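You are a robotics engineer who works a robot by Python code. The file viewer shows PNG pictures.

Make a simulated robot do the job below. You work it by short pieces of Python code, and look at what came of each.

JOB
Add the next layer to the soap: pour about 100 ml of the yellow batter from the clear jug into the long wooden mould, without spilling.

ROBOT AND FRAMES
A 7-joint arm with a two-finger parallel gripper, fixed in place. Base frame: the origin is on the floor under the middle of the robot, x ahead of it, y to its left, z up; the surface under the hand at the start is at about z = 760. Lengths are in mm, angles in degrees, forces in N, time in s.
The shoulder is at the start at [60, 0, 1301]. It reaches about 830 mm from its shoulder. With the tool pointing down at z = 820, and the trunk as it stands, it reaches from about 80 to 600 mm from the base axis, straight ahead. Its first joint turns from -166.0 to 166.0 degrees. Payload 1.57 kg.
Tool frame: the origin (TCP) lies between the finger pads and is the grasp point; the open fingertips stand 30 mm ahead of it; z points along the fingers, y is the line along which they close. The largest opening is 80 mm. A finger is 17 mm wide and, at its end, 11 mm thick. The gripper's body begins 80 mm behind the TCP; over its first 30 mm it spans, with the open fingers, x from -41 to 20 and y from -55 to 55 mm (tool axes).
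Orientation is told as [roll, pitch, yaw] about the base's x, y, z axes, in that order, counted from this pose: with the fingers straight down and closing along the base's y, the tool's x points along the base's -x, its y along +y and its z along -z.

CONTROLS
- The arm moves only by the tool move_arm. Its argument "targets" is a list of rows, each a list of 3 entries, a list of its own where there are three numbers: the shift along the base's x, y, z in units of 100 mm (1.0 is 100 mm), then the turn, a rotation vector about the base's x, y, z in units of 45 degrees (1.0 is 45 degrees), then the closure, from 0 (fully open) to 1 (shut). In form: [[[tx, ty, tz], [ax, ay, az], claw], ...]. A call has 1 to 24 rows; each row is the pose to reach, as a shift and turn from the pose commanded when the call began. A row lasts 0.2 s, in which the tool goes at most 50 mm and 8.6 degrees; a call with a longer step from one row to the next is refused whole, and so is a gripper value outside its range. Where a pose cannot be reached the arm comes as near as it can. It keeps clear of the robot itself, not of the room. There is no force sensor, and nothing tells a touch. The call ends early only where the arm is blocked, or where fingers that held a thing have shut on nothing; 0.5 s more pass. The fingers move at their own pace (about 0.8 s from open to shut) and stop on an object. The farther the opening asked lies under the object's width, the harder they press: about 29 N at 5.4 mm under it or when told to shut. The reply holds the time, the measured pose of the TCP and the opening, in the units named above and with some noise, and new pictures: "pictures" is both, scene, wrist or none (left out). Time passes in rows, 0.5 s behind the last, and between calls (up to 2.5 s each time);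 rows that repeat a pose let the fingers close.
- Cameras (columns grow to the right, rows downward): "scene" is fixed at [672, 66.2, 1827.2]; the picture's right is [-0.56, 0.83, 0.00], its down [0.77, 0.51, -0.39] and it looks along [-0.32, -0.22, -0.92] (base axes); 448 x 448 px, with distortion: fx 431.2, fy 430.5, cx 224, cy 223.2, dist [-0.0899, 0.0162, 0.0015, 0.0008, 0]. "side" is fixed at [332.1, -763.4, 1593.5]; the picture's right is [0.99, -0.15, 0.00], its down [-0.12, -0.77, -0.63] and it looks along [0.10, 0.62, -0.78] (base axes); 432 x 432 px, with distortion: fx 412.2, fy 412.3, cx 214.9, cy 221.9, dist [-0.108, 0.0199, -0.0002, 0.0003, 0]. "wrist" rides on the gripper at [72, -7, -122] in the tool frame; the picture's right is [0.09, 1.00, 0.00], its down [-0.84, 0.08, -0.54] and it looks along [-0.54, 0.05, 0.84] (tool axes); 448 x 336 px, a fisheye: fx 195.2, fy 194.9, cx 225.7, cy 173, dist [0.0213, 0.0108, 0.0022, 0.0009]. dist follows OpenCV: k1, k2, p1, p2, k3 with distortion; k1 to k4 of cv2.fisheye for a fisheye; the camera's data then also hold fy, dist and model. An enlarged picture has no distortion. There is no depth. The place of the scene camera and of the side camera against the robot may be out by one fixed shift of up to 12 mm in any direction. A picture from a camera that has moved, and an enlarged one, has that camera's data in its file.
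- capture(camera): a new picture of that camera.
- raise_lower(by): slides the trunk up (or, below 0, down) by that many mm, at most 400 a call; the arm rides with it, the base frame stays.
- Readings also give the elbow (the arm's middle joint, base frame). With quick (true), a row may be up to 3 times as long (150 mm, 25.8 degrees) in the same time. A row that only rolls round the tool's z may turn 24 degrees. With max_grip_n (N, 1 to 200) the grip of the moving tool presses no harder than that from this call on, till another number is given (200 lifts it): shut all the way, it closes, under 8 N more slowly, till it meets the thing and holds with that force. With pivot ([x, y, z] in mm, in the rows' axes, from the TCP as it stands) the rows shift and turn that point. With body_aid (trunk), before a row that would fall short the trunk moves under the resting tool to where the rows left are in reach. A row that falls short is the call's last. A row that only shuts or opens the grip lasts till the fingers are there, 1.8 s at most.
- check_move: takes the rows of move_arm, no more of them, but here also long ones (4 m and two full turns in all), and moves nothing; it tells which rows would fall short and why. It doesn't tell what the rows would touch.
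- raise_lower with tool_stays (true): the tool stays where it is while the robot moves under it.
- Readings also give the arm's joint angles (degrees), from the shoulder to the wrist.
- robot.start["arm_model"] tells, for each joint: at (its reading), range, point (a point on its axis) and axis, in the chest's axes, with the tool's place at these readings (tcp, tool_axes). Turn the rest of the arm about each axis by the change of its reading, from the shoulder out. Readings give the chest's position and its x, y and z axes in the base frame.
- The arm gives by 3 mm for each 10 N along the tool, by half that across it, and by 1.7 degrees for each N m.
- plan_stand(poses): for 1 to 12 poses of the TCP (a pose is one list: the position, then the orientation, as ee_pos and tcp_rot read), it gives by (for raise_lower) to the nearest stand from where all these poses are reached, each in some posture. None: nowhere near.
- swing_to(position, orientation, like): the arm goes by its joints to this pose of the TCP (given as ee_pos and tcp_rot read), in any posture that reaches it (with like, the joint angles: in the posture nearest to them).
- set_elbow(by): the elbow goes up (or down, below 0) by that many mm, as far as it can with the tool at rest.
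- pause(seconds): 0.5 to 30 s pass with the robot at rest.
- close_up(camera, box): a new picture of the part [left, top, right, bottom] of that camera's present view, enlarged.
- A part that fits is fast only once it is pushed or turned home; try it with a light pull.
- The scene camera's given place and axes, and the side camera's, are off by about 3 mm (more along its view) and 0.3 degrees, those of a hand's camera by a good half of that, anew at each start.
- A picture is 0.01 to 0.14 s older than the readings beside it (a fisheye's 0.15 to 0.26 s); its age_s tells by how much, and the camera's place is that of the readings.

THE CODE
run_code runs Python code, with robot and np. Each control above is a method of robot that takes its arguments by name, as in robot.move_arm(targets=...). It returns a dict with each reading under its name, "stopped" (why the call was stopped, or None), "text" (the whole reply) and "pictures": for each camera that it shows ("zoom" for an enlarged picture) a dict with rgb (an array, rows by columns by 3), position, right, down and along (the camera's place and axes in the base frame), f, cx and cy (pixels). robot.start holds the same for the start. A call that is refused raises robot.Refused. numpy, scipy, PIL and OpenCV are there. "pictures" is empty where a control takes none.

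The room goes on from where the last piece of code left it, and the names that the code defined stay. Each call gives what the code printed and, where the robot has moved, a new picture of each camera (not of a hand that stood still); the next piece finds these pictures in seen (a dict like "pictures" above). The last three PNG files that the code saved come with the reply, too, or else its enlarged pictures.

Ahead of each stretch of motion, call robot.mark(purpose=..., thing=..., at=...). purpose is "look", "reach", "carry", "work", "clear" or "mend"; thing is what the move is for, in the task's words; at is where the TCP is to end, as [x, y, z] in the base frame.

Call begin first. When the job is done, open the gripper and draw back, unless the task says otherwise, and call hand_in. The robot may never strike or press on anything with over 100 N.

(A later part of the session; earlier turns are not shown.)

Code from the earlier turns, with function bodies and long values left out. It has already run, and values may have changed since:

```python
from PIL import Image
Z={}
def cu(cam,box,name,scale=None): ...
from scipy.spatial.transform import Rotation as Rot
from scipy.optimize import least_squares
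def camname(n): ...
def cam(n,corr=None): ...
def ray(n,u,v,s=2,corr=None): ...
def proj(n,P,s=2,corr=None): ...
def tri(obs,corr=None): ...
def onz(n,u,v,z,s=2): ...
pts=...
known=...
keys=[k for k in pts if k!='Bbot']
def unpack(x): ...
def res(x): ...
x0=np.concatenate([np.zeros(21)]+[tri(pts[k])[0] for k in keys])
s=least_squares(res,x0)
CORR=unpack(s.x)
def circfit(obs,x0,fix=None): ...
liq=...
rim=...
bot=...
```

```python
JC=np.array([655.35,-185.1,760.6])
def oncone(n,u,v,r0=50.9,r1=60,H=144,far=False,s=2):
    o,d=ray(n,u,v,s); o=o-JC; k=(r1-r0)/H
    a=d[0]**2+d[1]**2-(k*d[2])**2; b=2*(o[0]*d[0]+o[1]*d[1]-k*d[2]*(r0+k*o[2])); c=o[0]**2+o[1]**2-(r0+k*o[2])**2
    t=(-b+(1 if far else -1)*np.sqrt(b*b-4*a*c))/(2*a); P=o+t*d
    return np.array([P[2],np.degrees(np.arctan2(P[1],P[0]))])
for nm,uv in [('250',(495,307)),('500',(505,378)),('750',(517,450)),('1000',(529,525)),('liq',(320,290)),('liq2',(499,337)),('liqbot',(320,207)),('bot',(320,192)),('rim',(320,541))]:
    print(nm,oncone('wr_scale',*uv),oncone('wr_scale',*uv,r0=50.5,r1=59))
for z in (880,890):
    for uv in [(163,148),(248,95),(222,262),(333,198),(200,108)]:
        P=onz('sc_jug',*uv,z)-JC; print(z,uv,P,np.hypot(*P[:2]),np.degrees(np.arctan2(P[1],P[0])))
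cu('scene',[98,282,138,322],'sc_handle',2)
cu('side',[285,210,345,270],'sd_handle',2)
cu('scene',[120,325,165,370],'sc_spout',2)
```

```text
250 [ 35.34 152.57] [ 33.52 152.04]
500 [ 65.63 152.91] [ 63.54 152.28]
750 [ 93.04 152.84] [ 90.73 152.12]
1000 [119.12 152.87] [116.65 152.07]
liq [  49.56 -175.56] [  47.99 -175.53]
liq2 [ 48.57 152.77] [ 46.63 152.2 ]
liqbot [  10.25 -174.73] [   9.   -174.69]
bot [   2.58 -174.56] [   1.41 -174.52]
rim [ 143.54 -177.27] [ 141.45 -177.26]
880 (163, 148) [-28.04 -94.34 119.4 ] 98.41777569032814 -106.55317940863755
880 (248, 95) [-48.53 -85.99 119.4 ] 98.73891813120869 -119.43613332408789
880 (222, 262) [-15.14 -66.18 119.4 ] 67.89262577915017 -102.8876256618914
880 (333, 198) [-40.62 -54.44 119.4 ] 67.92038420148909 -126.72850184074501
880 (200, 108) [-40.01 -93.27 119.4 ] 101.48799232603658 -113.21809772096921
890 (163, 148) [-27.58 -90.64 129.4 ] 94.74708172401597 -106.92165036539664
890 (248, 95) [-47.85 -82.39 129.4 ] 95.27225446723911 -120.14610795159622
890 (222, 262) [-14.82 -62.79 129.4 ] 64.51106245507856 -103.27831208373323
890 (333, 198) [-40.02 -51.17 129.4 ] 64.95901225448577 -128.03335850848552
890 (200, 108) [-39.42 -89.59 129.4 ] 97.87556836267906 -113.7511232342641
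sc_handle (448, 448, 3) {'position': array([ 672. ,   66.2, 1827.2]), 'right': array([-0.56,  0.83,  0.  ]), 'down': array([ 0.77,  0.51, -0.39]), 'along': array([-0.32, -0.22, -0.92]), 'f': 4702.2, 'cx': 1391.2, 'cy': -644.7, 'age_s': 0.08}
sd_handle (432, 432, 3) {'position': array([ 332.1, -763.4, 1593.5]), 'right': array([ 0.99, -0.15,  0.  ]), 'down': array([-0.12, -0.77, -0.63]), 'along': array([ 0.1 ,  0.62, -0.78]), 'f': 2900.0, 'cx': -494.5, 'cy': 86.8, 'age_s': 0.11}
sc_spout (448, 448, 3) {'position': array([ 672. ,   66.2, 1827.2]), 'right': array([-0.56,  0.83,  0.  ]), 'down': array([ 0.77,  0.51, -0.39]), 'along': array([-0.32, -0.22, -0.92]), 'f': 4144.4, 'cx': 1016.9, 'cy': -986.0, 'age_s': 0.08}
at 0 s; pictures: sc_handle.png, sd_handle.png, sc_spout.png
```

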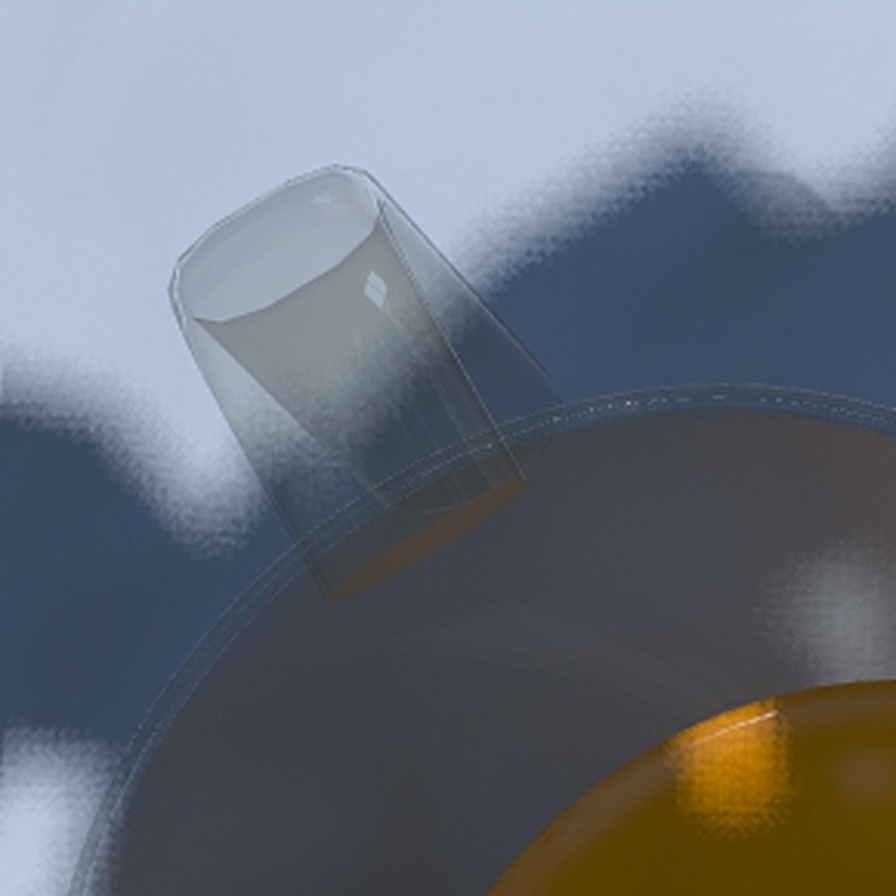

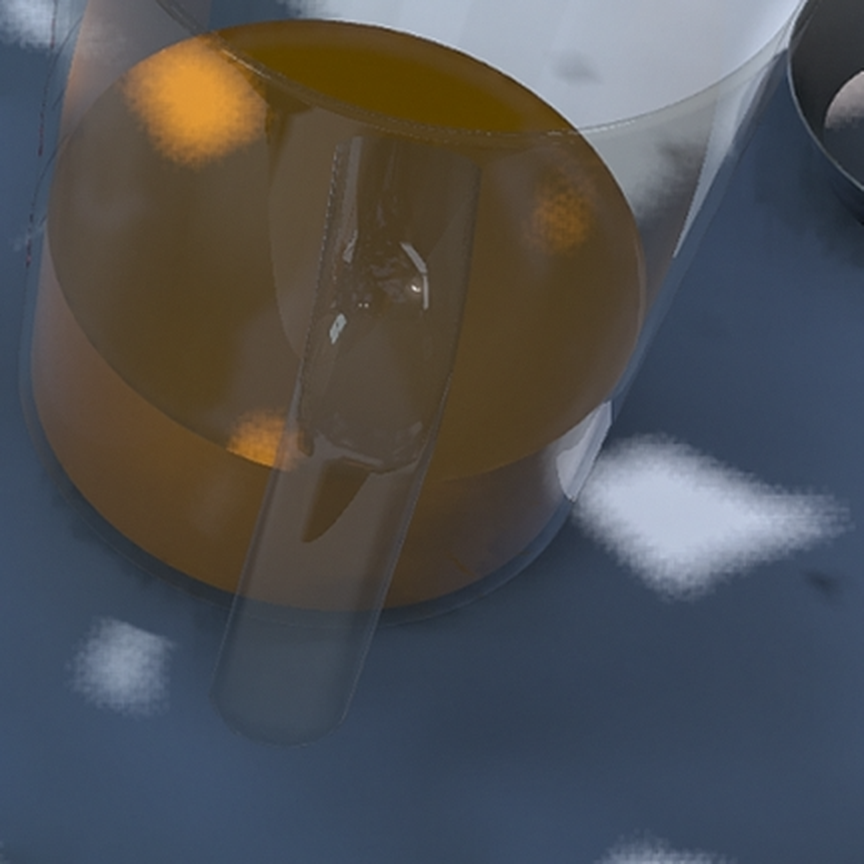

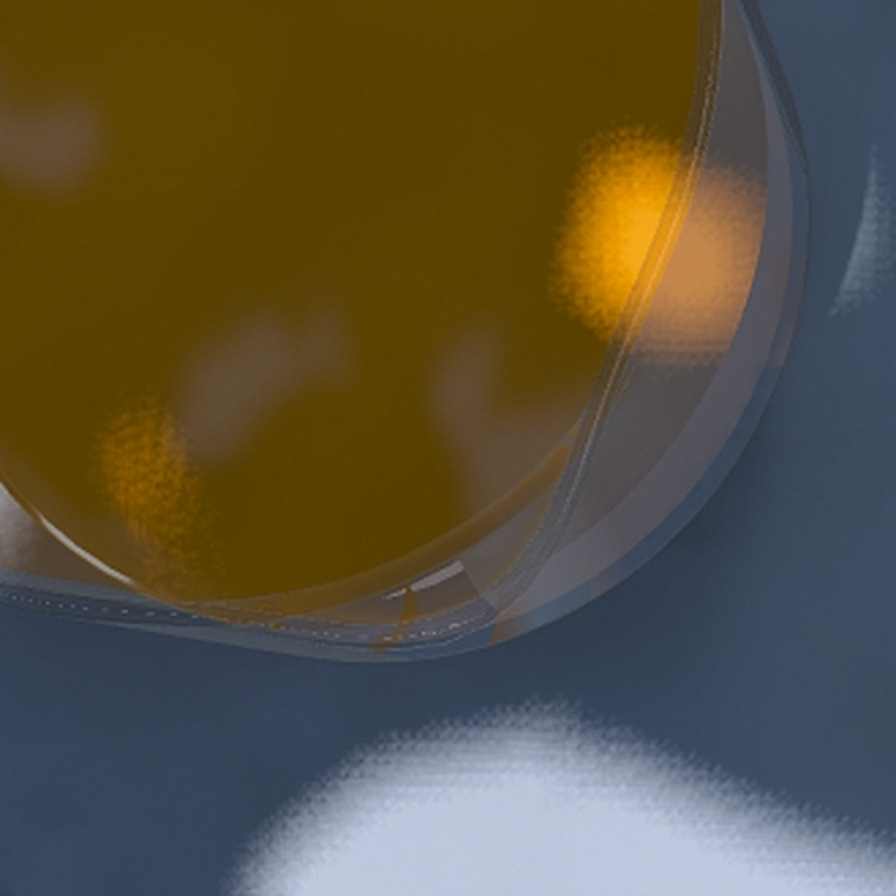

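```python
AZ=66.5
def axes(az):
    a=np.radians(az); s=np.array([np.cos(a),np.sin(a),0]); t=np.array([np.sin(a),-np.cos(a),0]); return s,t
S,T=axes(AZ); UP=np.array([0,0,1.])
def onsym(n,u,v,off=0):
    o,d=ray(n,u,v); k=(off-(o-JC)@T)/(d@T); P=o+k*d-JC; return np.array([P@S,P[2]])
for uv in [(352,205),(310,290),(265,390),(240,490),(270,545),(350,590),(470,635)]:
    print(uv,onsym('wr_handle',*uv))
print('spout',onsym('wr_jug',692,740), onz('sc_spout',490,628,904.6)-JC, onz('sd_jug',462,74,904.6)-JC)
print(tri([('sc_handle',465,470),('sd_handle',278,710),('wr_handle',348,225)]))
from PIL import ImageDraw
def overlay(n,curves,out=None,s=2,col=(255,0,0),rad=1):
    im=Image.fromarray(Z[n]['rgb']); im=im.resize((int(im.width*s),int(im.height*s)),Image.LANCZOS); d=ImageDraw.Draw(im)
    for c in curves:
        q=np.atleast_2d(proj(n,c,s))
        for u,v in q: d.ellipse([u-rad,v-rad,u+rad,v+rad],fill=col)
    im.save((out or 'ov_'+n)+'.png')
ph=np.linspace(0,2*np.pi,40)
se=lambda x:np.sign(x)*np.abs(x)**0.65
def hsec(r,h,w=11.5,t=5.5): return JC+UP*h-S*r+np.outer(se(np.cos(ph))*w,T)+np.outer(se(np.sin(ph))*t,S)
def asec(r,h,w=12.5,t=5.5): return JC+UP*h-S*r+np.outer(se(np.cos(ph))*w,T)+np.outer(se(np.sin(ph))*t,UP)
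cv=[hsec(94,30,10.5,5),hsec(95,65,11,5),hsec(96,100),asec(60,128),asec(75,128)]
for n in ['sc_handle','sd_handle','wr_handle']: overlay(n,cv)
```

```text
(352, 205) [-93.35  21.38]
(310, 290) [-95.07  56.  ]
(265, 390) [-96.29  91.7 ]
(240, 490) [-94.8  121.21]
(270, 545) [-88.46 131.47]
(350, 590) [-76.15 133.64]
(470, 635) [-58.25 131.39]
spout [ 73.85 141.11] [ 29.22  66.36 144.  ] [ 25.28  66.81 144.  ]
(array([ 619.41, -270.26,  792.3 ]), [array([-1.48,  1.04, -0.27]), array([-0.48, -0.79, -0.66]), array([ 1.95, -0.25,  0.93])])
at 0 s; pictures: ov_sc_handle.png, ov_sd_handle.png, ov_wr_handle.png
```

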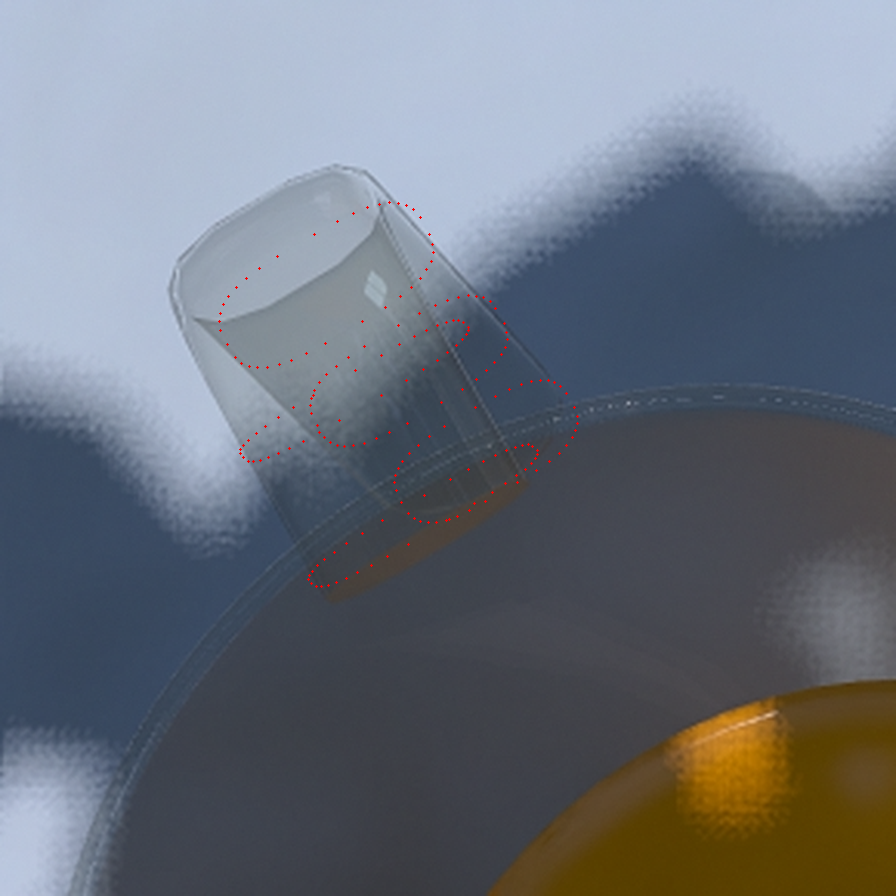

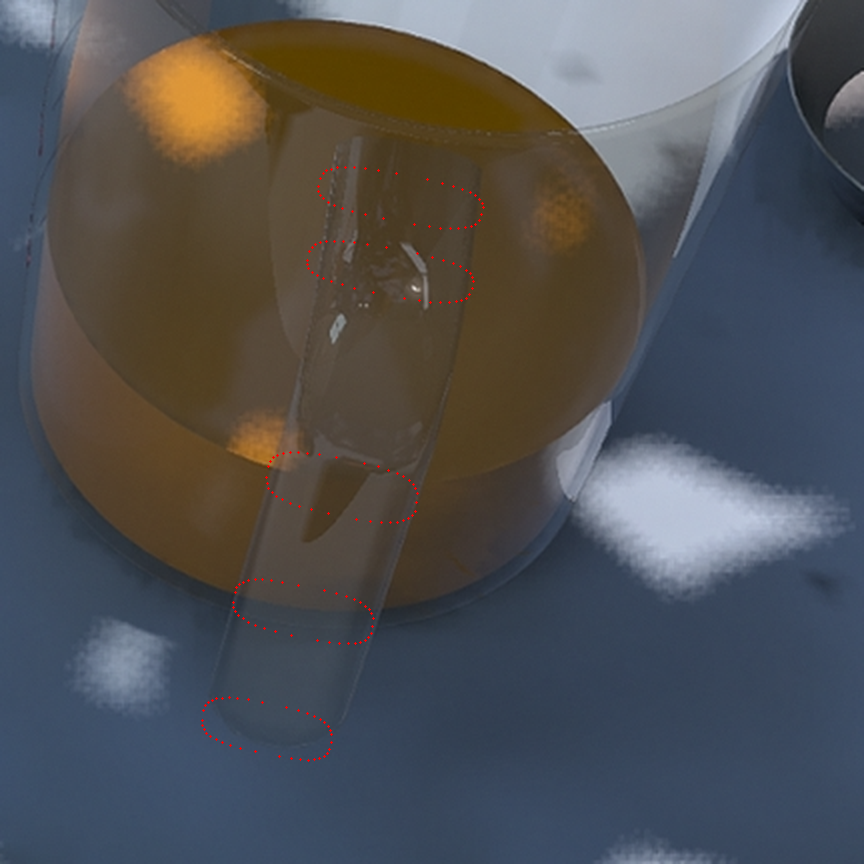

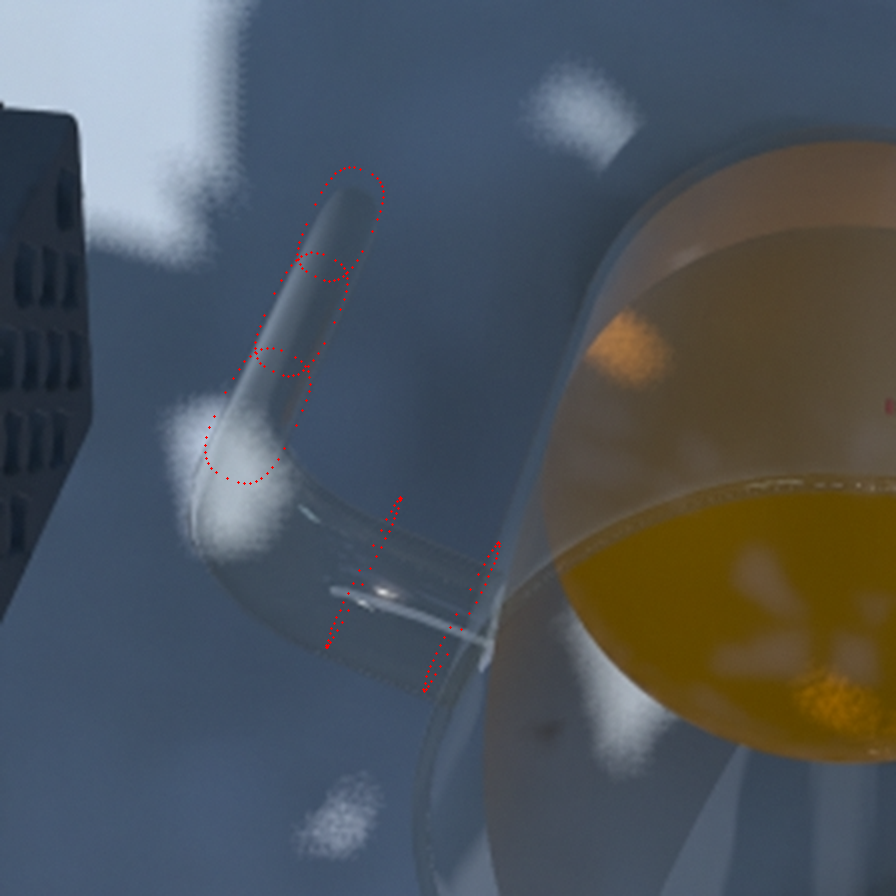

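```python
from scipy.spatial.transform import Slerp
R0=np.diag([-1.,1,-1])
def R_of(rpy): return Rot.from_euler('xyz',rpy,degrees=True).as_matrix()@R0
def rpy_of(R): return Rot.from_matrix(R@R0).as_euler('xyz',degrees=True)
CP=np.array(robot.start['ee_pos'],float); CR=R_of([0,0.05,0.05])
def rows(poses,claw):
    out=[]
    for i,(p,R) in enumerate(poses):
        c=claw[i] if np.ndim(claw) else claw
        out.append([((p-CP)/100).tolist(),(Rot.from_matrix(R@CR.T).as_rotvec(degrees=True)/45).tolist(),float(c)])
    return out
# jug frame: columns T,S,UP ; origin at the centre of its base
def jugR(az,tilt):
    s,t=axes(az); return Rot.from_rotvec(-t*np.radians(tilt)).as_matrix()@np.array([t,s,UP]).T
def graspJ(p,h,back):
    p=np.radians(p); z=np.array([np.cos(p),0,-np.sin(p)]); y=np.array([0,1.,0]); x=np.cross(y,z)
    return np.array([0,-95.5,h])-back*z,np.array([x,y,z]).T
MA=np.array([350.6,-509.0]);MB=np.array([415.4,258.5])
def mould(y): return np.array([MA[0]+(y-MA[1])*(MB[0]-MA[0])/(MB[1]-MA[1]),y])
LIP=np.array([0,72.,144])
def tool_from_lip(L,az,tilt):
    Rj=jugR(az,tilt); o=np.array(L)-Rj@LIP; return o+Rj@GP,Rj@GR
for p in (40,):
  GP,GR=graspJ(p,80,5)
  Rj=jugR(AZ,0); g=(JC+Rj@GP,Rj@GR); pre=(g[0]-70*g[1][:,2],g[1])
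  print(g[0],rpy_of(g[1]))
  for az,y in [(85,-150),(85,-250),(100,-120),(115,-100),(130,-100)]:
    ps=[pre,g,(g[0]+[0,0,110],g[1])]+[tool_from_lip([*mould(y),z],az,tl) for z,tl in [(985,30),(925,60),(900,70),(885,82)]]
    r=robot.check_move(targets=rows(ps,0.6))
    print(p,az,y,r['text'],[np.round(q[0]-225*q[1][:,2]) for q in ps[-4:]])
```

```text
[ 613.76 -271.15  843.81] [  0.  -50.  -23.5]
40 85 -150 would fall short: row 1, 2, 3, 5, 6, 7 (row 1: joint 5 at its end (1 is at the shoulder); short by 20.0 mm and 3.0 degrees; another posture of the arm reaches the last pose; with body_aid the robot looks for a place from which the rows are in reach) [array([ 196., -237., 1141.]), array([ 204., -146., 1112.]), array([ 207., -113., 1086.]), array([ 211.,  -75., 1063.])]
40 85 -250 would fall short: row 1, 2, 3, 5, 6, 7 (row 1: joint 5 at its end (1 is at the shoulder); short by 20.0 mm and 3.0 degrees; another posture of the arm reaches the last pose; with body_aid the robot looks for a place from which the rows are in reach) [array([ 188., -337., 1141.]), array([ 196., -246., 1112.]), array([ 199., -213., 1086.]), array([ 202., -175., 1063.])]
40 100 -120 would fall short: row 1, 2, 3, 5, 6, 7 (row 1: joint 5 at its end (1 is at the shoulder); short by 20.0 mm and 3.0 degrees; another posture of the arm reaches the last pose; with body_aid the robot looks for a place from which the rows are in reach) [array([ 228., -252., 1141.]), array([ 212., -162., 1112.]), array([ 206., -129., 1086.]), array([ 200.,  -92., 1063.])]
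40 115 -100 would fall short: row 1, 2, 3, 6, 7 (row 1: joint 5 at its end (1 is at the shoulder); short by 20.0 mm and 3.0 degrees; another posture of the arm reaches the last pose; with body_aid the robot looks for a place from which the rows are in reach) [array([ 269., -268., 1141.]), array([ 230., -185., 1112.]), array([ 216., -155., 1086.]), array([ 200., -120., 1063.])]
40 130 -100 would fall short: row 1, 2, 3, 7 (row 1: joint 5 at its end (1 is at the shoulder); short by 20.0 mm and 3.0 degrees; another posture of the arm reaches the last pose; with body_aid the robot looks for a place from which the rows are in reach) [array([ 316., -292., 1141.]), array([ 257., -222., 1112.]), array([ 236., -197., 1086.]), array([ 212., -168., 1063.])]
at 0 s; pictures: scene, wrist, side
```

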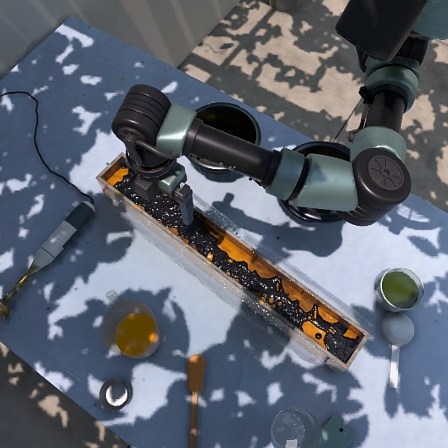

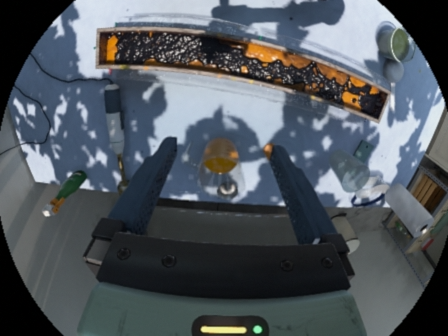

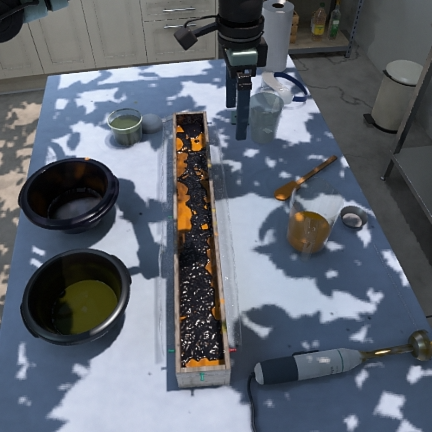

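```python
AM=robot.start['arm_model']; QA=np.array(AM['at']); QR=np.array(AM['range']); AP=np.array(AM['point']); AX=np.array(AM['axis']); AX/=np.linalg.norm(AX,axis=1)[:,None]
TA=np.array(AM['tool_axes']).T; TP=np.array(AM['tcp'])
def rod(a,th):
    K=np.array([[0,-a[2],a[1]],[a[2],0,-a[0]],[-a[1],a[0],0]]); return np.eye(3)+np.sin(th)*K+(1-np.cos(th))*K@K
def fk(q,zc=1301.):
    R=np.eye(3);t=np.array([0,0,zc]);ps=[];ax=[]
    for i in range(7):
        ps.append(R@AP[i]+t);ax.append(R@AX[i])
        Ri=rod(AX[i],np.radians(q[i]-QA[i])); t=t+R@(AP[i]-Ri@AP[i]); R=R@Ri
    return R@TP+t,R@TA,np.array(ps),np.array(ax)
def jac(q,zc):
    p,R,ps,ax=fk(q,zc); return p,R,np.vstack([np.cross(ax,p-ps).T/300,ax.T]),ps
def ik(q,P,Rt,zc=1301.,it=30,center=0):
    q=np.array(q,float)
    for k in range(it):
        p,R,J,ps=jac(q,zc); e=np.concatenate([(P-p)/300,Rot.from_matrix(Rt@R.T).as_rotvec()])
        if np.linalg.norm(e)<1e-5: break
        Ji=J.T@np.linalg.inv(J@J.T+1e-4*np.eye(6)); dq=Ji@e
        m=np.abs(dq).max(); 
        if m>.2: dq*=.2/m
        q+=np.degrees(dq)
    return q,np.linalg.norm(e)
def interp(a,b,n):
    sl=Slerp([0,1],Rot.from_matrix([a[1],b[1]])); return [(a[0]+(b[0]-a[0])*u,sl(u).as_matrix()) for u in np.arange(1,n+1)/n]
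def selfmotion(q,P,Rt,zc=1301.,n=90):
    out=[];prev=None
    for k in range(n):
        q,e=ik(q,P,Rt,zc); p,R,J,ps=jac(q,zc); out.append((q.copy(),ps[3]))
        nv=np.linalg.svd(J)[2][-1]
        if prev is not None and nv@prev<0: nv=-nv
        prev=nv; q=q+10*nv
    return out
np.set_printoptions(precision=0,suppress=True,linewidth=200)
ps_=[(CP,CR),pre,g,(g[0]+[0,0,110],g[1])]+[tool_from_lip([*mould(-150),z],85,tl) for z,tl in [(985,30),(925,60),(900,70),(885,82)]]
for zc in (1301,1150,1050):
    q=QA.copy();print('zc',zc)
    for a,b in zip(ps_[:-1],ps_[1:]):
        for P,Rt in interp(a,b,20): q,e=ik(q,P,Rt,zc)
        print(q,round(e,4),fk(q,zc)[2][3])
q=QA.copy()
for P,Rt in interp(ps_[0],g,20): q,e=ik(q,P,Rt)
for qq,el in selfmotion(q,*g)[::2]:
    qq=(qq+180)%360-180; print(qq,el,'ok' if ((qq>QR[:,0])&(qq<QR[:,1])).all() else '')
```

```text
zc 1301
[-23.  63. 113.  88. 173.  48.  97.] 0.0 [ 312.   78. 1154.]
[-10.  60. 109.  63. 171.  35.  97.] 0.0 [ 315.   16. 1141.]
[-17.  73. 107.  83. 158.  46. 103.] 0.0 [ 339.   56. 1202.]
[-20.  49. 109. 128. 188.  90.  68.] 0.0 [ 277.   50. 1097.]
[-49.  52. 128. 136. 206.  61.  43.] 0.0 [ 225.  155. 1102.]
[-61.  53. 136. 135. 217.  48.  29.] 0.0 [ 189.  187. 1103.]
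[-77.  53. 142. 134. 235.  33.  10.] 0.0 [ 130.  213. 1099.]
zc 1150
[-27.  78. 102. 106. 153.  61. 106.] 0.0 [ 334.  107. 1082.]
[-19.  74. 103.  88. 154.  51. 108.] 0.0 [ 341.   66. 1063.]
[-21.  86.  95.  96. 140.  58. 113.] 0.0 [ 350.   79. 1126.]
[ -8.  75.  86. 137. 155. 106.  59.] 0.0 [ 352.   12. 1076.]
[-34.  64.  95. 151. 174.  83.  48.] 0.0 [ 300.  124. 1016.]
[-48.  60. 104. 153. 183.  69.  44.] 0.0 [253. 170. 993.]
[-66.  58. 115. 155. 191.  51.  37.] 0.0 [186. 213. 978.]
zc 1050
[-28.  88.  91. 111. 139.  67. 111.] 0.0 [ 339.  113. 1037.]
[-21.  83.  95.  95. 142.  59. 114.] 0.0 [ 349.   78. 1013.]
[-21.  94.  85.  96. 127.  65. 120.] 0.0 [ 350.   79. 1073.]
[ -7.  94.  72. 134. 131. 105.  55.] 0.0 [ 360.    9. 1082.]
[-25.  79.  69. 150. 148.  91.  45.] 0.0 [ 340.  100. 1002.]
[-35.  70.  73. 155. 156.  83.  43.] 0.0 [311. 138. 956.]
[-49.  59.  79. 159. 161.  70.  43.] 0.0 [255. 177. 903.]
[-11.  58. 106.  63. 172.  35. 100.] [ 312.   18. 1136.] 
[-12.  50.  94.  63. 174.  36. 113.] [ 291.   20. 1108.] 
[-12.  43.  82.  63. 176.  37. 126.] [ 268.   14. 1084.] 
[ -9.  36.  68.  63. 178.  37. 138.] [ 247.    2. 1064.] 
[ -3.  30.  53.  63. 180.  37. 148.] [ 229.  -14. 1052.] 
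[   4.   27.   37.   63. -178.   37.  157.] [ 214.  -30. 1044.] 
[  14.   24.   21.   63. -177.   37.  165.] [ 203.  -46. 1039.] 
[  24.   23.    5.   63. -176.   37.  172.] [ 194.  -62. 1038.] 
[  34.   24.  -10.   63. -175.   36.  178.] [ 186.  -77. 1038.] 
[  43.   25.  -26.   63. -174.   36. -174.] [ 179.  -94. 1040.] 
[  52.   28.  -42.   63. -172.   35. -166.] [ 173. -114. 1046.] 
[  60.   32.  -57.   63. -171.   34. -157.] [ 169. -136. 1055.] 
[  64.   38.  -72.   63. -170.   33. -146.] [ 168. -160. 1069.] 
[  67.   45.  -85.   63. -169.   32. -133.] [ 172. -183. 1089.] 
[  66.   52.  -97.   63. -169.   31. -119.] [ 181. -203. 1113.] 
[  64.   59. -108.   63. -170.   29. -104.] [ 195. -216. 1140.] 
[  61.   66. -119.   63. -171.   28.  -89.] [ 213. -222. 1166.] 
[  57.   72. -129.   63. -173.   27.  -73.] [ 232. -221. 1190.] 
[  52.   77. -139.   63. -175.   26.  -58.] [ 253. -214. 1211.] 
[  46.   81. -149.   63. -178.   26.  -42.] [ 273. -200. 1229.] 
[  40.   84. -159.   63.  179.   26.  -27.] [ 293. -182. 1241.] 
[  34.   86. -170.   63.  176.   26.  -11.] [ 310. -160. 1249.] 
[ 27.  86. 180.  63. 174.  27.   4.] [ 325. -135. 1252.] 
[ 20.  86. 169.  63. 172.  28.  19.] [ 337. -107. 1249.] 
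[ 13.  84. 158.  63. 170.  29.  34.] [ 345.  -78. 1240.] 
[  7.  80. 147.  63. 169.  30.  49.] [ 348.  -50. 1225.] 
[  1.  75. 135.  63. 169.  31.  63.] [ 345.  -24. 1204.] 
[ -5.  69. 124.  63. 170.  33.  78.] [ 336.   -2. 1179.] 
[ -9.  62. 113.  63. 171.  34.  92.] [ 322.   13. 1152.] 
[-12.  55. 101.  63. 173.  35. 106.] [ 303.   20. 1123.] 
[-13.  47.  89.  63. 175.  36. 119.] [ 281.   18. 1096.] 
[-11.  40.  76.  63. 177.  37. 132.] [ 259.    9. 1074.] 
[ -7.  33.  61.  63. 179.  37. 143.] [ 239.   -5. 1058.] 
[  -0.   29.   46.   63. -179.   37.  152.] [ 222.  -21. 1048.] 
[   8.   26.   30.   63. -178.   37.  161.] [ 209.  -37. 1041.] 
[  18.   24.   14.   63. -176.   37.  168.] [ 199.  -53. 1038.] 
[  28.   23.   -2.   63. -175.   36.  175.] [ 190.  -69. 1038.] 
[  38.   24.  -17.   63. -174.   36. -178.] [ 183.  -85. 1039.] 
[  48.   26.  -33.   63. -173.   36. -171.] [ 176. -103. 1042.] 
[  56.   29.  -49.   63. -172.   35. -162.] [ 171. -123. 1049.] 
[  62.   34.  -64.   63. -171.   34. -152.] [ 168. -146. 1060.] 
[  66.   41.  -78.   63. -170.   33. -140.] [ 169. -170. 1077.] 
[  67.   48.  -90.   63. -169.   32. -126.] [ 175. -192. 1099.] 
[  66.   55. -102.   63. -169.   30. -112.] [ 187. -209. 1125.] 
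[  63.   62. -113.   63. -170.   29.  -97.] [ 203. -220. 1151.]
at 0 s; pictures: none, as the robot has not moved
```

```python
import itertools,time
def plan(p,az,y,h=80,back=5):
    global GP,GR
    GP,GR=graspJ(p,h,back)
    Rj=jugR(AZ,0); g=(JC+Rj@GP,Rj@GR); pre=(g[0]-70*g[1][:,2],g[1])
    return [pre,g,(g[0]+[0,0,110],g[1])]+[tool_from_lip([*mould(y),z],az,tl) for z,tl in [(985,30),(925,60),(900,70),(885,82)]]
resu=[]
t0=time.time()
for p,az,y,zc in itertools.product((30,40,50),(66,85,105,125),(-330,-200,-50,100),(1200,1100,1020)):
    ps_=[(CP+[0,0,zc-1301],CR)]+plan(p,az,y); q=QA.copy(); mm=1e9;ez=1e9;qs=[];me=0
    for a,b in zip(ps_[:-1],ps_[1:]):
        for P,Rt in interp(a,b,4): q,e=ik(q,P,Rt,zc); me=max(me,e)
        qs.append(q.copy()); mm=min(mm,(q-QR[:,0]).min(),(QR[:,1]-q).min()); ez=min(ez,fk(q,zc)[2][3][2])
    resu.append((mm,p,az,y,zc,ez,me,qs[1],qs[-1]))
resu.sort(key=lambda r:-r[0])
for r in resu[:25]: print(round(r[0]),r[1:5],round(r[5]),round(r[6],3),r[7],r[8])
print(time.time()-t0)
```

```text
12 (50, 66, -330, 1020) 904 0.0 [-17.  87.  88.  88. 124.  66. 126.] [-17.  65.  67. 135. 143.  53.  55.]
9 (50, 66, -330, 1100) 930 0.0 [-17.  81.  95.  86. 132.  59. 123.] [-25.  55.  82. 136. 155.  45.  59.]
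5 (40, 66, -330, 1020) 919 0.0 [-21.  86.  92.  96. 138.  61. 116.] [-13.  68.  71. 139. 159.  65.  41.]
2 (50, 85, 100, 1020) 810 0.0 [-17.  87.  88.  88. 124.  66. 126.] [-83.  41.  42. 134.  71.  74. 114.]
2 (50, 66, -200, 1200) 1033 0.0 [-14.  72. 102.  77. 141.  49. 119.] [-67.  62. 115. 140. 142.  13.  79.]
2 (50, 66, 100, 1020) 832 0.0 [-17.  87.  88.  88. 124.  66. 126.] [-82.  47.  43. 122.  51.  83. 129.]
1 (50, 125, -330, 1020) 1007 0.0 [-17.  87.  88.  88. 124.  66. 126.] [ 10. 100.  87. 116. 163. 111.   1.]
0 (50, 66, -200, 1020) 852 0.0 [-17.  87.  88.  88. 124.  66. 126.] [-43.  53.  61. 147. 114.  55.  78.]
0 (50, 125, -200, 1020) 1007 0.0 [-17.  87.  88.  88. 124.  66. 126.] [-15.  95.  81. 140. 164. 111.   4.]
0 (50, 105, 100, 1020) 806 0.0 [-17.  87.  88.  88. 124.  66. 126.] [-86.  41.  48. 146.  98.  67.  95.]
0 (50, 85, -330, 1020) 965 0.0 [-17.  87.  88.  88. 124.  66. 126.] [-10.  78.  74. 135. 164.  72.  28.]
0 (50, 66, -50, 1020) 806 0.0 [-17.  87.  88.  88. 124.  66. 126.] [-65.  41.  46. 142.  76.  70. 108.]
-1 (50, 66, -200, 1100) 916 0.0 [-17.  81.  95.  86. 132.  59. 123.] [-60.  52.  88. 147. 121.  39.  87.]
-1 (50, 105, 100, 1200) 1063 0.0 [-14.  72. 102.  77. 141.  49. 119.] [-110.   84.  120.  139.  117.   -8.   96.]
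-2 (50, 105, -200, 1020) 989 0.0 [-17.  87.  88.  88. 124.  66. 126.] [-27.  83.  75. 149. 164.  89.  19.]
-3 (50, 105, -330, 1020) 1007 0.0 [-17.  87.  88.  88. 124.  66. 126.] [ -0.  92.  82. 128. 167.  94.  10.]
-4 (50, 105, 100, 1100) 874 0.0 [-17.  81.  95.  86. 132.  59. 123.] [-113.   40.   83.  146.   98.   51.  111.]
-4 (50, 66, -330, 1200) 989 0.0 [-14.  72. 102.  77. 141.  49. 119.] [-36.  47. 102. 130. 168.  30.  61.]
-4 (50, 85, -200, 1020) 901 0.0 [-17.  87.  88.  88. 124.  66. 126.] [-37.  64.  68. 151. 148.  66.  46.]
-5 (50, 85, -200, 1100) 931 0.0 [-17.  81.  95.  86. 132.  59. 123.] [-50.  56.  92. 152. 166.  54.  48.]
-5 (40, 105, -200, 1020) 997 0.0 [-21.  86.  92.  96. 138.  61. 116.] [-17.  86.  78. 146. 169. 105.  15.]
-5 (40, 125, -330, 1020) 997 0.0 [-21.  86.  92.  96. 138.  61. 116.] [ 18.  96.  87. 107. 168. 120.   4.]
-5 (50, 85, -50, 1020) 814 0.0 [-17.  87.  88.  88. 124.  66. 126.] [-67.  43.  52. 152. 104.  64.  86.]
-6 (40, 105, 100, 1200) 1057 0.0 [-17.  70. 106.  82. 160.  46. 105.] [-121.   66.  122.  145.  163.   10.   62.]
-6 (40, 66, 100, 1020) 828 0.0 [-21.  86.  92.  96. 138.  61. 116.] [-92.  47.  50. 130.  55.  74. 126.]
4.317341566085815
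at 0 s; pictures: none, as the robot has not moved
```

```python
def graspJ(p,h,back):
    p=np.radians(p); z=np.array([np.cos(p),0,-np.sin(p)]); y=np.array([0,-1.,0]); x=np.cross(y,z)
    return np.array([0,-95.5,h])-back*z,np.array([x,y,z]).T
for p,az,y,zc in itertools.product((40,45),(70,85,100),(-300,-200,-100),(1301,)):
    ps_=plan(p,az,y); q,e=ik([-23,63,113,88,-7,-48,97],*ps_[0],zc); mm=1e9;qs=[]
    for a,b in zip(ps_[:-1],ps_[1:]):
        for P,Rt in interp(a,b,6): q,e=ik(q,P,Rt,zc)
        qs.append(q.copy()); mm=min(mm,(q-QR[:,0]).min(),(QR[:,1]-q).min())
    print(p,az,y,round(mm),qs[0],qs[2],qs[-2],qs[-1],fk(q)[2][3],fk(q)[2][5])
ps_=plan(45,85,-200,h=80); g=ps_[1]; pre=(g[0]-130*g[1][:,2],g[1])
q,e=ik([-23,63,113,88,-7,-48,97],*pre)
sm=selfmotion(q,*pre); sm.sort(key=lambda a:np.linalg.norm(a[0]-QA)); qpre=sm[0][0]; print(pre[0],rpy_of(pre[1]),sm[0],q)
for qq in (qpre,q):
  for u in np.linspace(0,1,11):
    P,R,ps,_=fk(QA+(qq-QA)*u); print(P,R[:,2]*100,ps[3],ps[5])
```

```text
40 70 -300 21 [-10.  60. 109.  63.  -9. -35.  97.] [  8.  52.  96. 111.   1. -83.  68.] [-33.  42. 117. 122.  26. -44.  42.] [-50.  38. 126. 122.  37. -29.  29.] [ 191.  116. 1055.] [ 223. -184. 1063.]
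40 70 -200 9 [-10.  60. 109.  63.  -9. -35.  97.] [-18.  50. 111. 130.   6. -82.  73.] [-61.  50. 133. 133.  26. -32.  43.] [-78.  47. 138. 131.  31. -14.  35.] [ 123.  197. 1081.] [ 231.  -84. 1063.]
40 70 -100 3 [-10.  60. 109.  63.  -9. -35.  97.] [-47.  56. 128. 144.   8. -72.  77.] [-86.  61. 139. 138.  14. -12.  54.] [-94.  60. 139. 132.  11.   5.  50.] [  62.  250. 1132.] [ 240.   16. 1063.]
40 85 -300 25 [-10.  60. 109.  63.  -9. -35.  97.] [ 18.  55.  89.  99.   1. -90.  60.] [-18.  43. 111. 117.  33. -65.  30.] [-30.  42. 121. 119.  46. -57.  14.] [ 237.   74. 1068.] [ 198. -225. 1063.]
40 85 -200 10 [-10.  60. 109.  63.  -9. -35.  97.] [ -6.  50. 101. 120.   6. -92.  65.] [-46.  49. 129. 131.  36. -57.  29.] [-59.  50. 137. 130.  52. -45.  11.] [ 188.  174. 1091.] [ 206. -125. 1063.]
40 85 -100 2 [-10.  60. 109.  63.  -9. -35.  97.] [-34.  51. 117. 135.   9. -87.  69.] [-77.  56. 140. 138.  37. -36.  32.] [-97.  53. 145. 135.  50. -15.  18.] [  50.  225. 1100.] [ 215.  -25. 1063.]
40 100 -300 20 [-10.  60. 109.  63.  -9. -35.  97.] [ 26.  57.  83.  84.  -1. -95.  53.] [ -3.  45. 103. 109.  33. -82.  22.] [-14.  44. 113. 113.  45. -79.   9.] [ 259.   20. 1076.] [ 184. -272. 1063.]
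40 100 -200 15 [-10.  60. 109.  63.  -9. -35.  97.] [   3.   51.   93.  108.    5. -100.   57.] [-32.  47. 121. 125.  37. -77.  24.] [-41.  50. 131. 127.  50. -72.   7.] [ 237.  125. 1091.] [ 193. -172. 1063.]
40 100 -100 3 [-10.  60. 109.  63.  -9. -35.  97.] [-24.  50. 106. 125.   8. -97.  63.] [-60.  54. 136. 136.  41. -63.  23.] [-71.  57. 144. 135.  58. -54.   3.] [ 155.  221. 1119.] [ 201.  -72. 1063.]
45 70 -300 23 [ -8.  63. 110.  62. -21. -35. 104.] [  7.  57.  96. 112.  -7. -80.  67.] [-35.  44. 116. 122.  17. -39.  47.] [-52.  39. 124. 122.  25. -22.  39.] [ 189.  122. 1057.] [ 241. -175. 1065.]
45 70 -200 12 [ -8.  63. 110.  62. -21. -35. 104.] [-18.  55. 109. 131.  -4. -80.  72.] [-62.  52. 130. 133.  13. -27.  52.] [-76.  50. 134. 129.  15.  -8.  47.] [ 135.  203. 1091.] [ 249.  -75. 1065.]
45 70 -100 3 [ -8.  63. 110.  62. -21. -35. 104.] [-46.  59. 123. 144.  -2. -70.  78.] [-82.  65. 135. 136.  -1.  -8.  64.] [-87.  65. 136. 130.  -5.   9.  61.] [  94.  262. 1155.] [ 258.   25. 1065.]
45 85 -300 26 [ -8.  63. 110.  62. -21. -35. 104.] [ 15.  59.  91. 100.  -7. -87.  59.] [-21.  46. 112. 118.  28. -59.  30.] [-35.  43. 121. 120.  44. -48.  15.] [ 234.   89. 1071.] [ 213. -212. 1065.]
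45 85 -200 11 [ -8.  63. 110.  62. -21. -35. 104.] [ -7.  55. 101. 121.  -3. -89.  62.] [-49.  50. 128. 131.  30. -49.  32.] [-66.  48. 136. 130.  47. -33.  16.] [ 164.  183. 1085.] [ 221. -112. 1065.]
45 85 -100 5 [ -8.  63. 110.  62. -21. -35. 104.] [-34.  56. 114. 136.  -0. -84.  68.] [-80.  57. 137. 138.  25. -28.  41.] [-97.  53. 142. 134.  31.  -7.  35.] [  49.  227. 1103.] [ 230.  -12. 1065.]
45 100 -300 23 [ -8.  63. 110.  62. -21. -35. 104.] [ 22.  61.  86.  87.  -9. -92.  52.] [ -7.  49. 106. 111.  29. -78.  20.] [-17.  47. 116. 115.  43. -74.   7.] [ 270.   36. 1088.] [ 195. -255. 1065.]
45 100 -200 15 [ -8.  63. 110.  62. -21. -35. 104.] [  0.  56.  95. 110.  -4. -97.  55.] [-34.  51. 122. 127.  33. -71.  23.] [-45.  52. 132. 128.  49. -64.   6.] [ 234.  143. 1100.] [ 204. -155. 1065.]
45 100 -100 4 [ -8.  63. 110.  62. -21. -35. 104.] [-24.  55. 106. 127.  -1. -94.  60.] [-65.  56. 135. 136.  37. -54.  25.] [-79.  56. 143. 135.  56. -41.   5.] [ 123.  229. 1115.] [ 212.  -55. 1065.]
[ 530. -235.  936.] [  0.  45. 156.] (array([-28.,  71., 113., 103., -19., -57., 101.]), array([ 319.,  108., 1190.])) [-28.  71. 113. 103. -19. -57. 101.]
[ 458. -190. 1174.] [   0.    0. -100.] [ 348.   83. 1331.] [ 458. -190. 1399.]
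[ 427. -249. 1152.] [-15. -27. -95.] [ 349.   86. 1316.] [ 461. -189. 1366.]
[ 400. -304. 1151.] [-28. -52. -81.] [ 348.   90. 1302.] [ 462. -188. 1334.]
[ 389. -350. 1164.] [-32. -73. -61.] [ 347.   93. 1288.] [ 461. -186. 1301.]
[ 399. -383. 1180.] [-26. -88. -39.] [ 345.   95. 1274.] [ 457. -184. 1269.]
[ 429. -401. 1188.] [-10. -97. -22.] [ 342.   98. 1259.] [ 451. -182. 1237.]
[ 472. -401. 1176.] [ 13. -98. -13.] [ 339.  101. 1245.] [ 442. -180. 1206.]
[ 515. -383. 1140.] [ 38. -91. -16.] [ 335.  103. 1231.] [ 431. -178. 1176.]
[ 546. -348. 1081.] [ 57. -76. -30.] [ 330.  105. 1217.] [ 417. -176. 1148.]
[ 553. -297. 1009.] [ 67. -55. -50.] [ 325.  106. 1204.] [ 402. -173. 1121.]
[ 530. -235.  936.] [ 65. -28. -71.] [ 319.  108. 1190.] [ 384. -171. 1095.]
[ 458. -190. 1174.] [   0.    0. -100.] [ 348.   83. 1331.] [ 458. -190. 1399.]
[ 427. -249. 1152.] [-15. -27. -95.] [ 349.   86. 1316.] [ 461. -189. 1366.]
[ 400. -304. 1151.] [-28. -52. -81.] [ 348.   90. 1302.] [ 462. -188. 1334.]
[ 389. -350. 1164.] [-32. -73. -61.] [ 347.   93. 1288.] [ 461. -186. 1301.]
[ 399. -383. 1180.] [-26. -88. -39.] [ 345.   95. 1274.] [ 457. -184. 1269.]
[ 429. -401. 1188.] [-10. -97. -22.] [ 342.   98. 1259.] [ 451. -182. 1237.]
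[ 472. -401. 1176.] [ 13. -98. -13.] [ 339.  101. 1245.] [ 442. -180. 1206.]
[ 515. -383. 1140.] [ 38. -91. -16.] [ 335.  103. 1231.] [ 431. -178. 1176.]
[ 546. -348. 1081.] [ 57. -76. -30.] [ 330.  105. 1217.] [ 417. -176. 1148.]
[ 553. -297. 1009.] [ 67. -55. -50.] [ 325.  106. 1204.] [ 402. -173. 1121.]
[ 530. -235.  936.] [ 65. -28. -71.] [ 319.  108. 1190.] [ 384. -171. 1095.]
at 0 s; pictures: none, as the robot has not moved
```

```python
np.set_printoptions(precision=2,suppress=True,linewidth=200)
ps_=plan(42,88,-260,h=80); g=ps_[1]; pre=(g[0]-115*g[1][:,2],g[1])
q,e=ik([-28,71,113,103,-19,-57,101],*pre); print(q,pre[0],rpy_of(pre[1]),g[0])
robot.mark(purpose='reach',thing='clear jug (its handle)',at=g[0].round(1).tolist())
r=robot.swing_to(position=pre[0].tolist(),orientation=rpy_of(pre[1]).tolist(),like=q.tolist())
print(r['text'])
CP,CR=pre[0].copy(),pre[1].copy()
print(robot.check_move(targets=rows(ps_[1:],0.6))['text'])
```

```text
[-28.15  67.52 113.96 100.34 -11.83 -54.69  98.19] [ 535.49 -237.12  920.9 ] [  0.   48.  156.5] [ 613.86 -271.2   843.95]
clock: 4.2
ee_pos: [536.3, -237.3, 920.9]
tcp_rot: [0.1, 47.9, 156.5]
grip_width: 79.8
joint angles: [-28.1, 67.7, 114.1, 100.2, -12.2, -54.5, 98.1]
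elbow: [314.0, 103.6, 1177.3]
trunk travel left (down, up): [-676.0, 314.0]
chest position: [-0.9, 0.4, 1301.1]
chest axes: [[1.0, 0.0, 0.0], [0.0, 1.0, 0.0], [0.0, 0.0, 1.0]]
every row is in reach
at 4 s; pictures: scene, wrist, side
```

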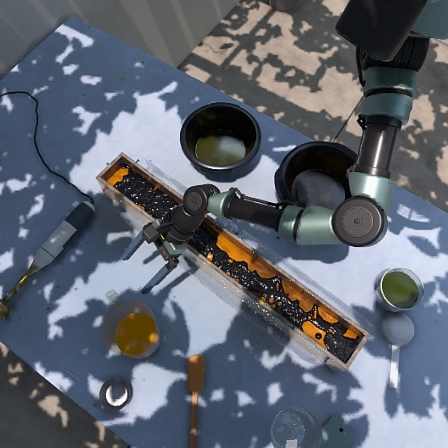

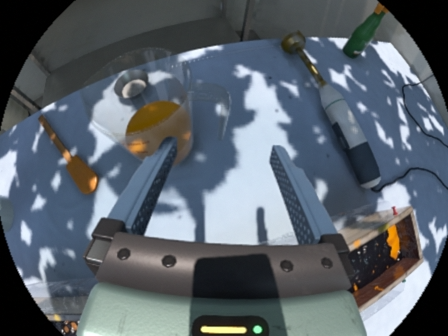

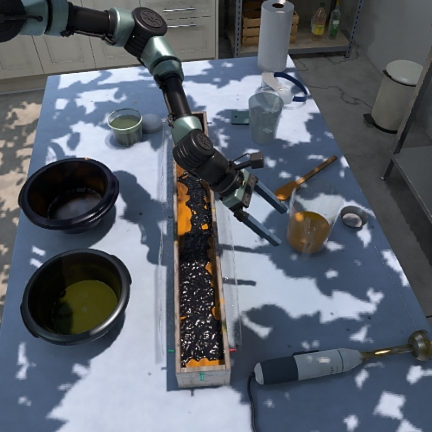

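```python
cu('wrist',[175,70,255,150],'wr_h2',2)
cu('wrist',[70,35,215,180],'wr_j2',2)
cu('wrist',[110,85,200,175],'wr_j3',2)
def circ(r,h,n=72):
    a=np.linspace(0,2*np.pi,n); return JC+np.outer(np.cos(a)*r,T)+np.outer(np.sin(a)*r,S)+UP*h
overlay('wr_h2',[hsec(94,35,11,4.5),hsec(95.5,80,11,4.5),hsec(96,105,11,4.5),asec(60,131,11,4.5),asec(75,131,11,4.5),circ(60,144)])
overlay('wr_j2',[circ(60,144),circ(50.9,43),circ(50.9,0),JC+S*72+UP*144])
Image.open('wr_j3.png').save('wr_j3.png')
```

```text
wr_h2 (448, 448, 3) {'position': array([ 499.1, -216. , 1055.8]), 'right': array([-0.34, -0.94,  0.07]), 'down': array([-0.91,  0.31, -0.26]), 'along': array([ 0.22, -0.15, -0.96]), 'f': 944.7, 'cx': 283.2, 'cy': 560.0, 'age_s': 0.23}
wr_j2 (448, 448, 3) {'position': array([ 499.1, -216. , 1055.8]), 'right': array([-0.34, -0.94,  0.07]), 'down': array([-0.91,  0.31, -0.26]), 'along': array([ 0.22, -0.15, -0.96]), 'f': 378.6, 'cx': 468.6, 'cy': 423.4, 'age_s': 0.23}
wr_j3 (448, 448, 3) {'position': array([ 499.1, -216. , 1055.8]), 'right': array([-0.34, -0.94,  0.07]), 'down': array([-0.91,  0.31, -0.26]), 'along': array([ 0.22, -0.15, -0.96]), 'f': 764.6, 'cx': 548.8, 'cy': 428.6, 'age_s': 0.23}
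at 4 s; pictures: ov_wr_h2.png, ov_wr_j2.png, wr_j3.png
```

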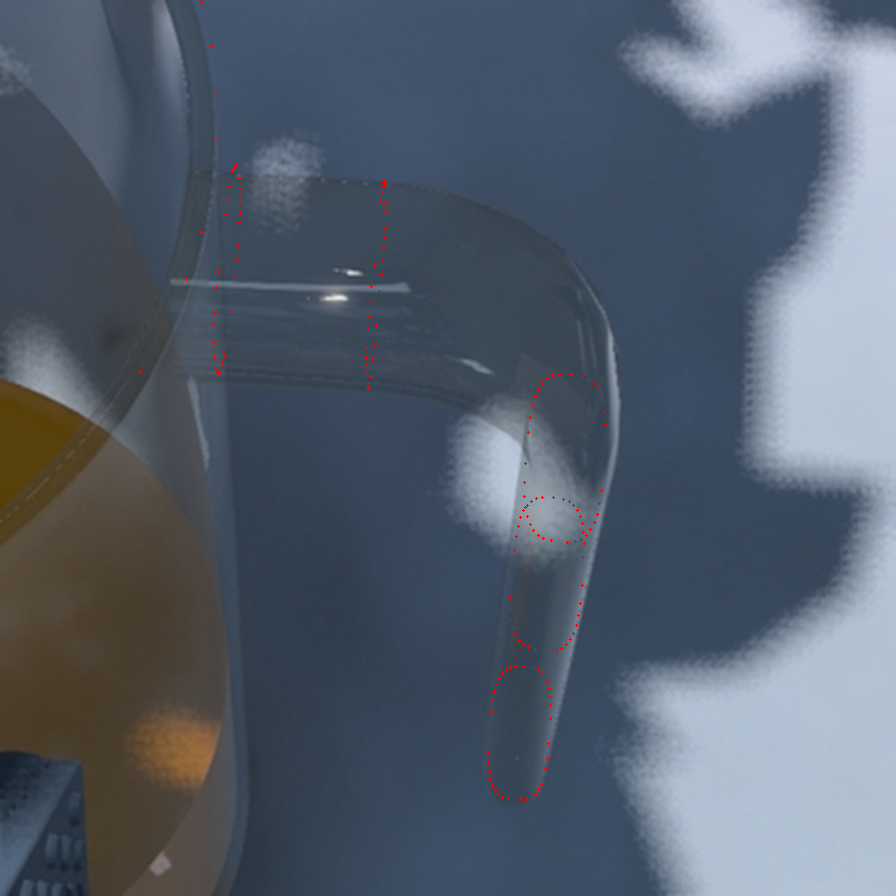

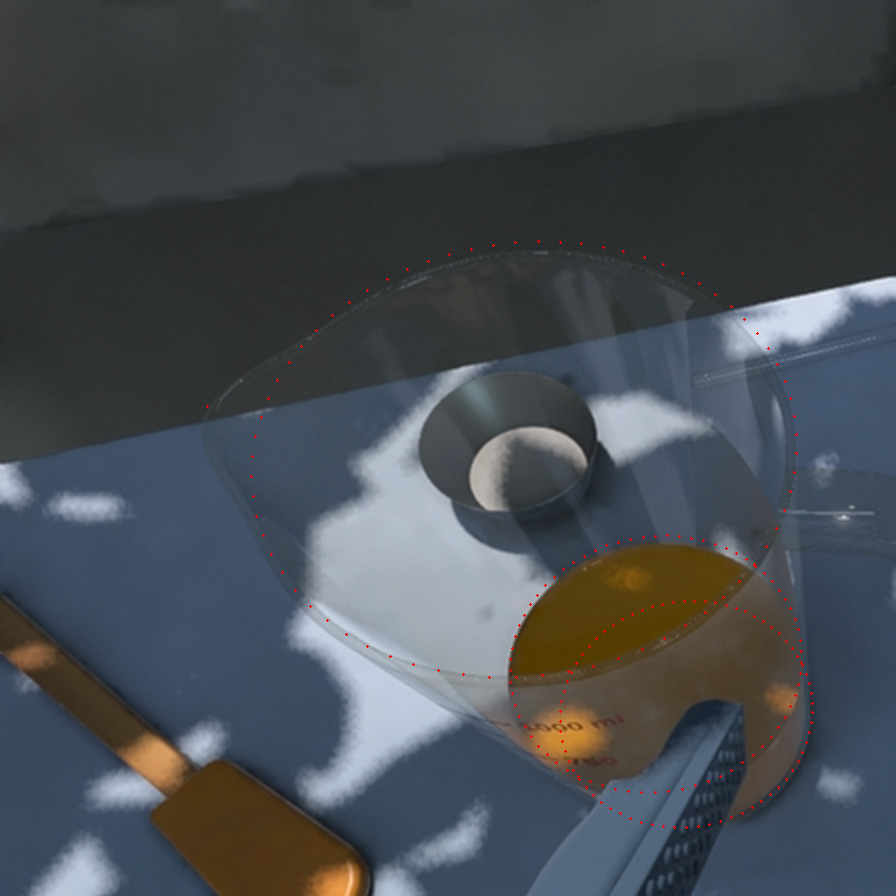

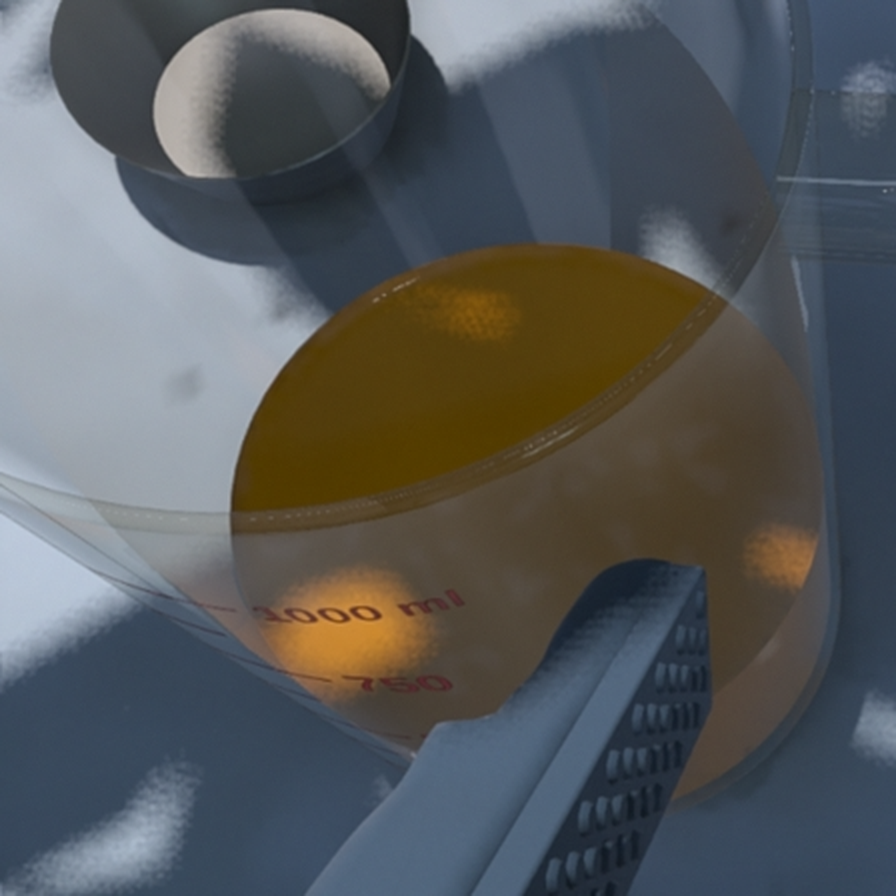

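```python
cu('wrist',[340,195,430,285],'wr_m3',2)
LOG=[]
def go(poses,claw,**kw):
    global CP,CR
    r=robot.move_arm(targets=rows(poses,claw),**kw)
    CP,CR=poses[-1][0].copy(),poses[-1][1].copy()
    LOG.append(r)
    print(r['clock'],r['ee_pos'],r['tcp_rot'],r['grip_width'],r['joint angles'],r['chest position'],'stopped:',r['stopped'],'| cmd',CP,rpy_of(CR))
    return r
def mj(n):
    u=np.arange(1,n+1)/n; return 10*u**3-15*u**4+6*u**5
def ease(a,b,n):
    sl=Slerp([0,1],Rot.from_matrix([a[1],b[1]])); return [(a[0]+(b[0]-a[0])*u,sl(min(u,1)).as_matrix()) for u in mj(n)]
HP=JC-S*95.6+UP*80
Rg=jugR(AZ,-1.8)@GR
G=(HP-5*Rg[:,2]-[0.5,0,0],Rg)
robot.mark(purpose='reach',thing='clear jug (its handle)',at=G[0].round(1).tolist())
r=go(ease((CP,CR),G,12),1-28/80)
cu('wrist',[150,90,300,240],'wr_g',2)
cu('scene',[85,255,185,355],'sc_g',2)
cu('side',[250,165,360,275],'sd_g',2)
```

```text
wr_m3 (448, 448, 3) {'position': array([ 499.1, -216. , 1055.8]), 'right': array([-0.34, -0.94,  0.07]), 'down': array([-0.91,  0.31, -0.26]), 'along': array([ 0.22, -0.15, -0.96]), 'f': 222.1, 'cx': -28.4, 'cy': -28.4, 'age_s': 0.23}
7.2 [613.3, -271.7, 843.1] [-2.1, 48.2, 154.9] 27.6 [-8.6, 61.1, 109.7, 62.4, -12.9, -35.9, 99.3] [-0.9, 0.4, 1301.1] stopped: None | cmd [ 613.28 -271.39  843.94] [ -2.69  47.97 154.5 ]
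wr_g (448, 448, 3) {'position': array([ 575.9, -252.6,  976.7]), 'right': array([-0.34, -0.94,  0.04]), 'down': array([-0.91,  0.32, -0.26]), 'along': array([ 0.23, -0.13, -0.96]), 'f': 523.1, 'cx': 226.2, 'cy': 250.0, 'age_s': 0.233}
sc_g (448, 448, 3) {'position': array([ 672. ,   66.2, 1827.2]), 'right': array([-0.56,  0.83,  0.  ]), 'down': array([ 0.77,  0.51, -0.39]), 'along': array([-0.32, -0.22, -0.92]), 'f': 1884.8, 'cx': 618.5, 'cy': -139.1, 'age_s': 0.059}
sd_g (432, 432, 3) {'position': array([ 332.1, -763.4, 1593.5]), 'right': array([ 0.99, -0.15,  0.  ]), 'down': array([-0.12, -0.77, -0.63]), 'along': array([ 0.1 ,  0.62, -0.78]), 'f': 1587.1, 'cx': -135.4, 'cy': 223.3, 'age_s': 0.09}
at 7 s; pictures: scene, wrist, side, wr_g.png, sc_g.png, sd_g.png
```

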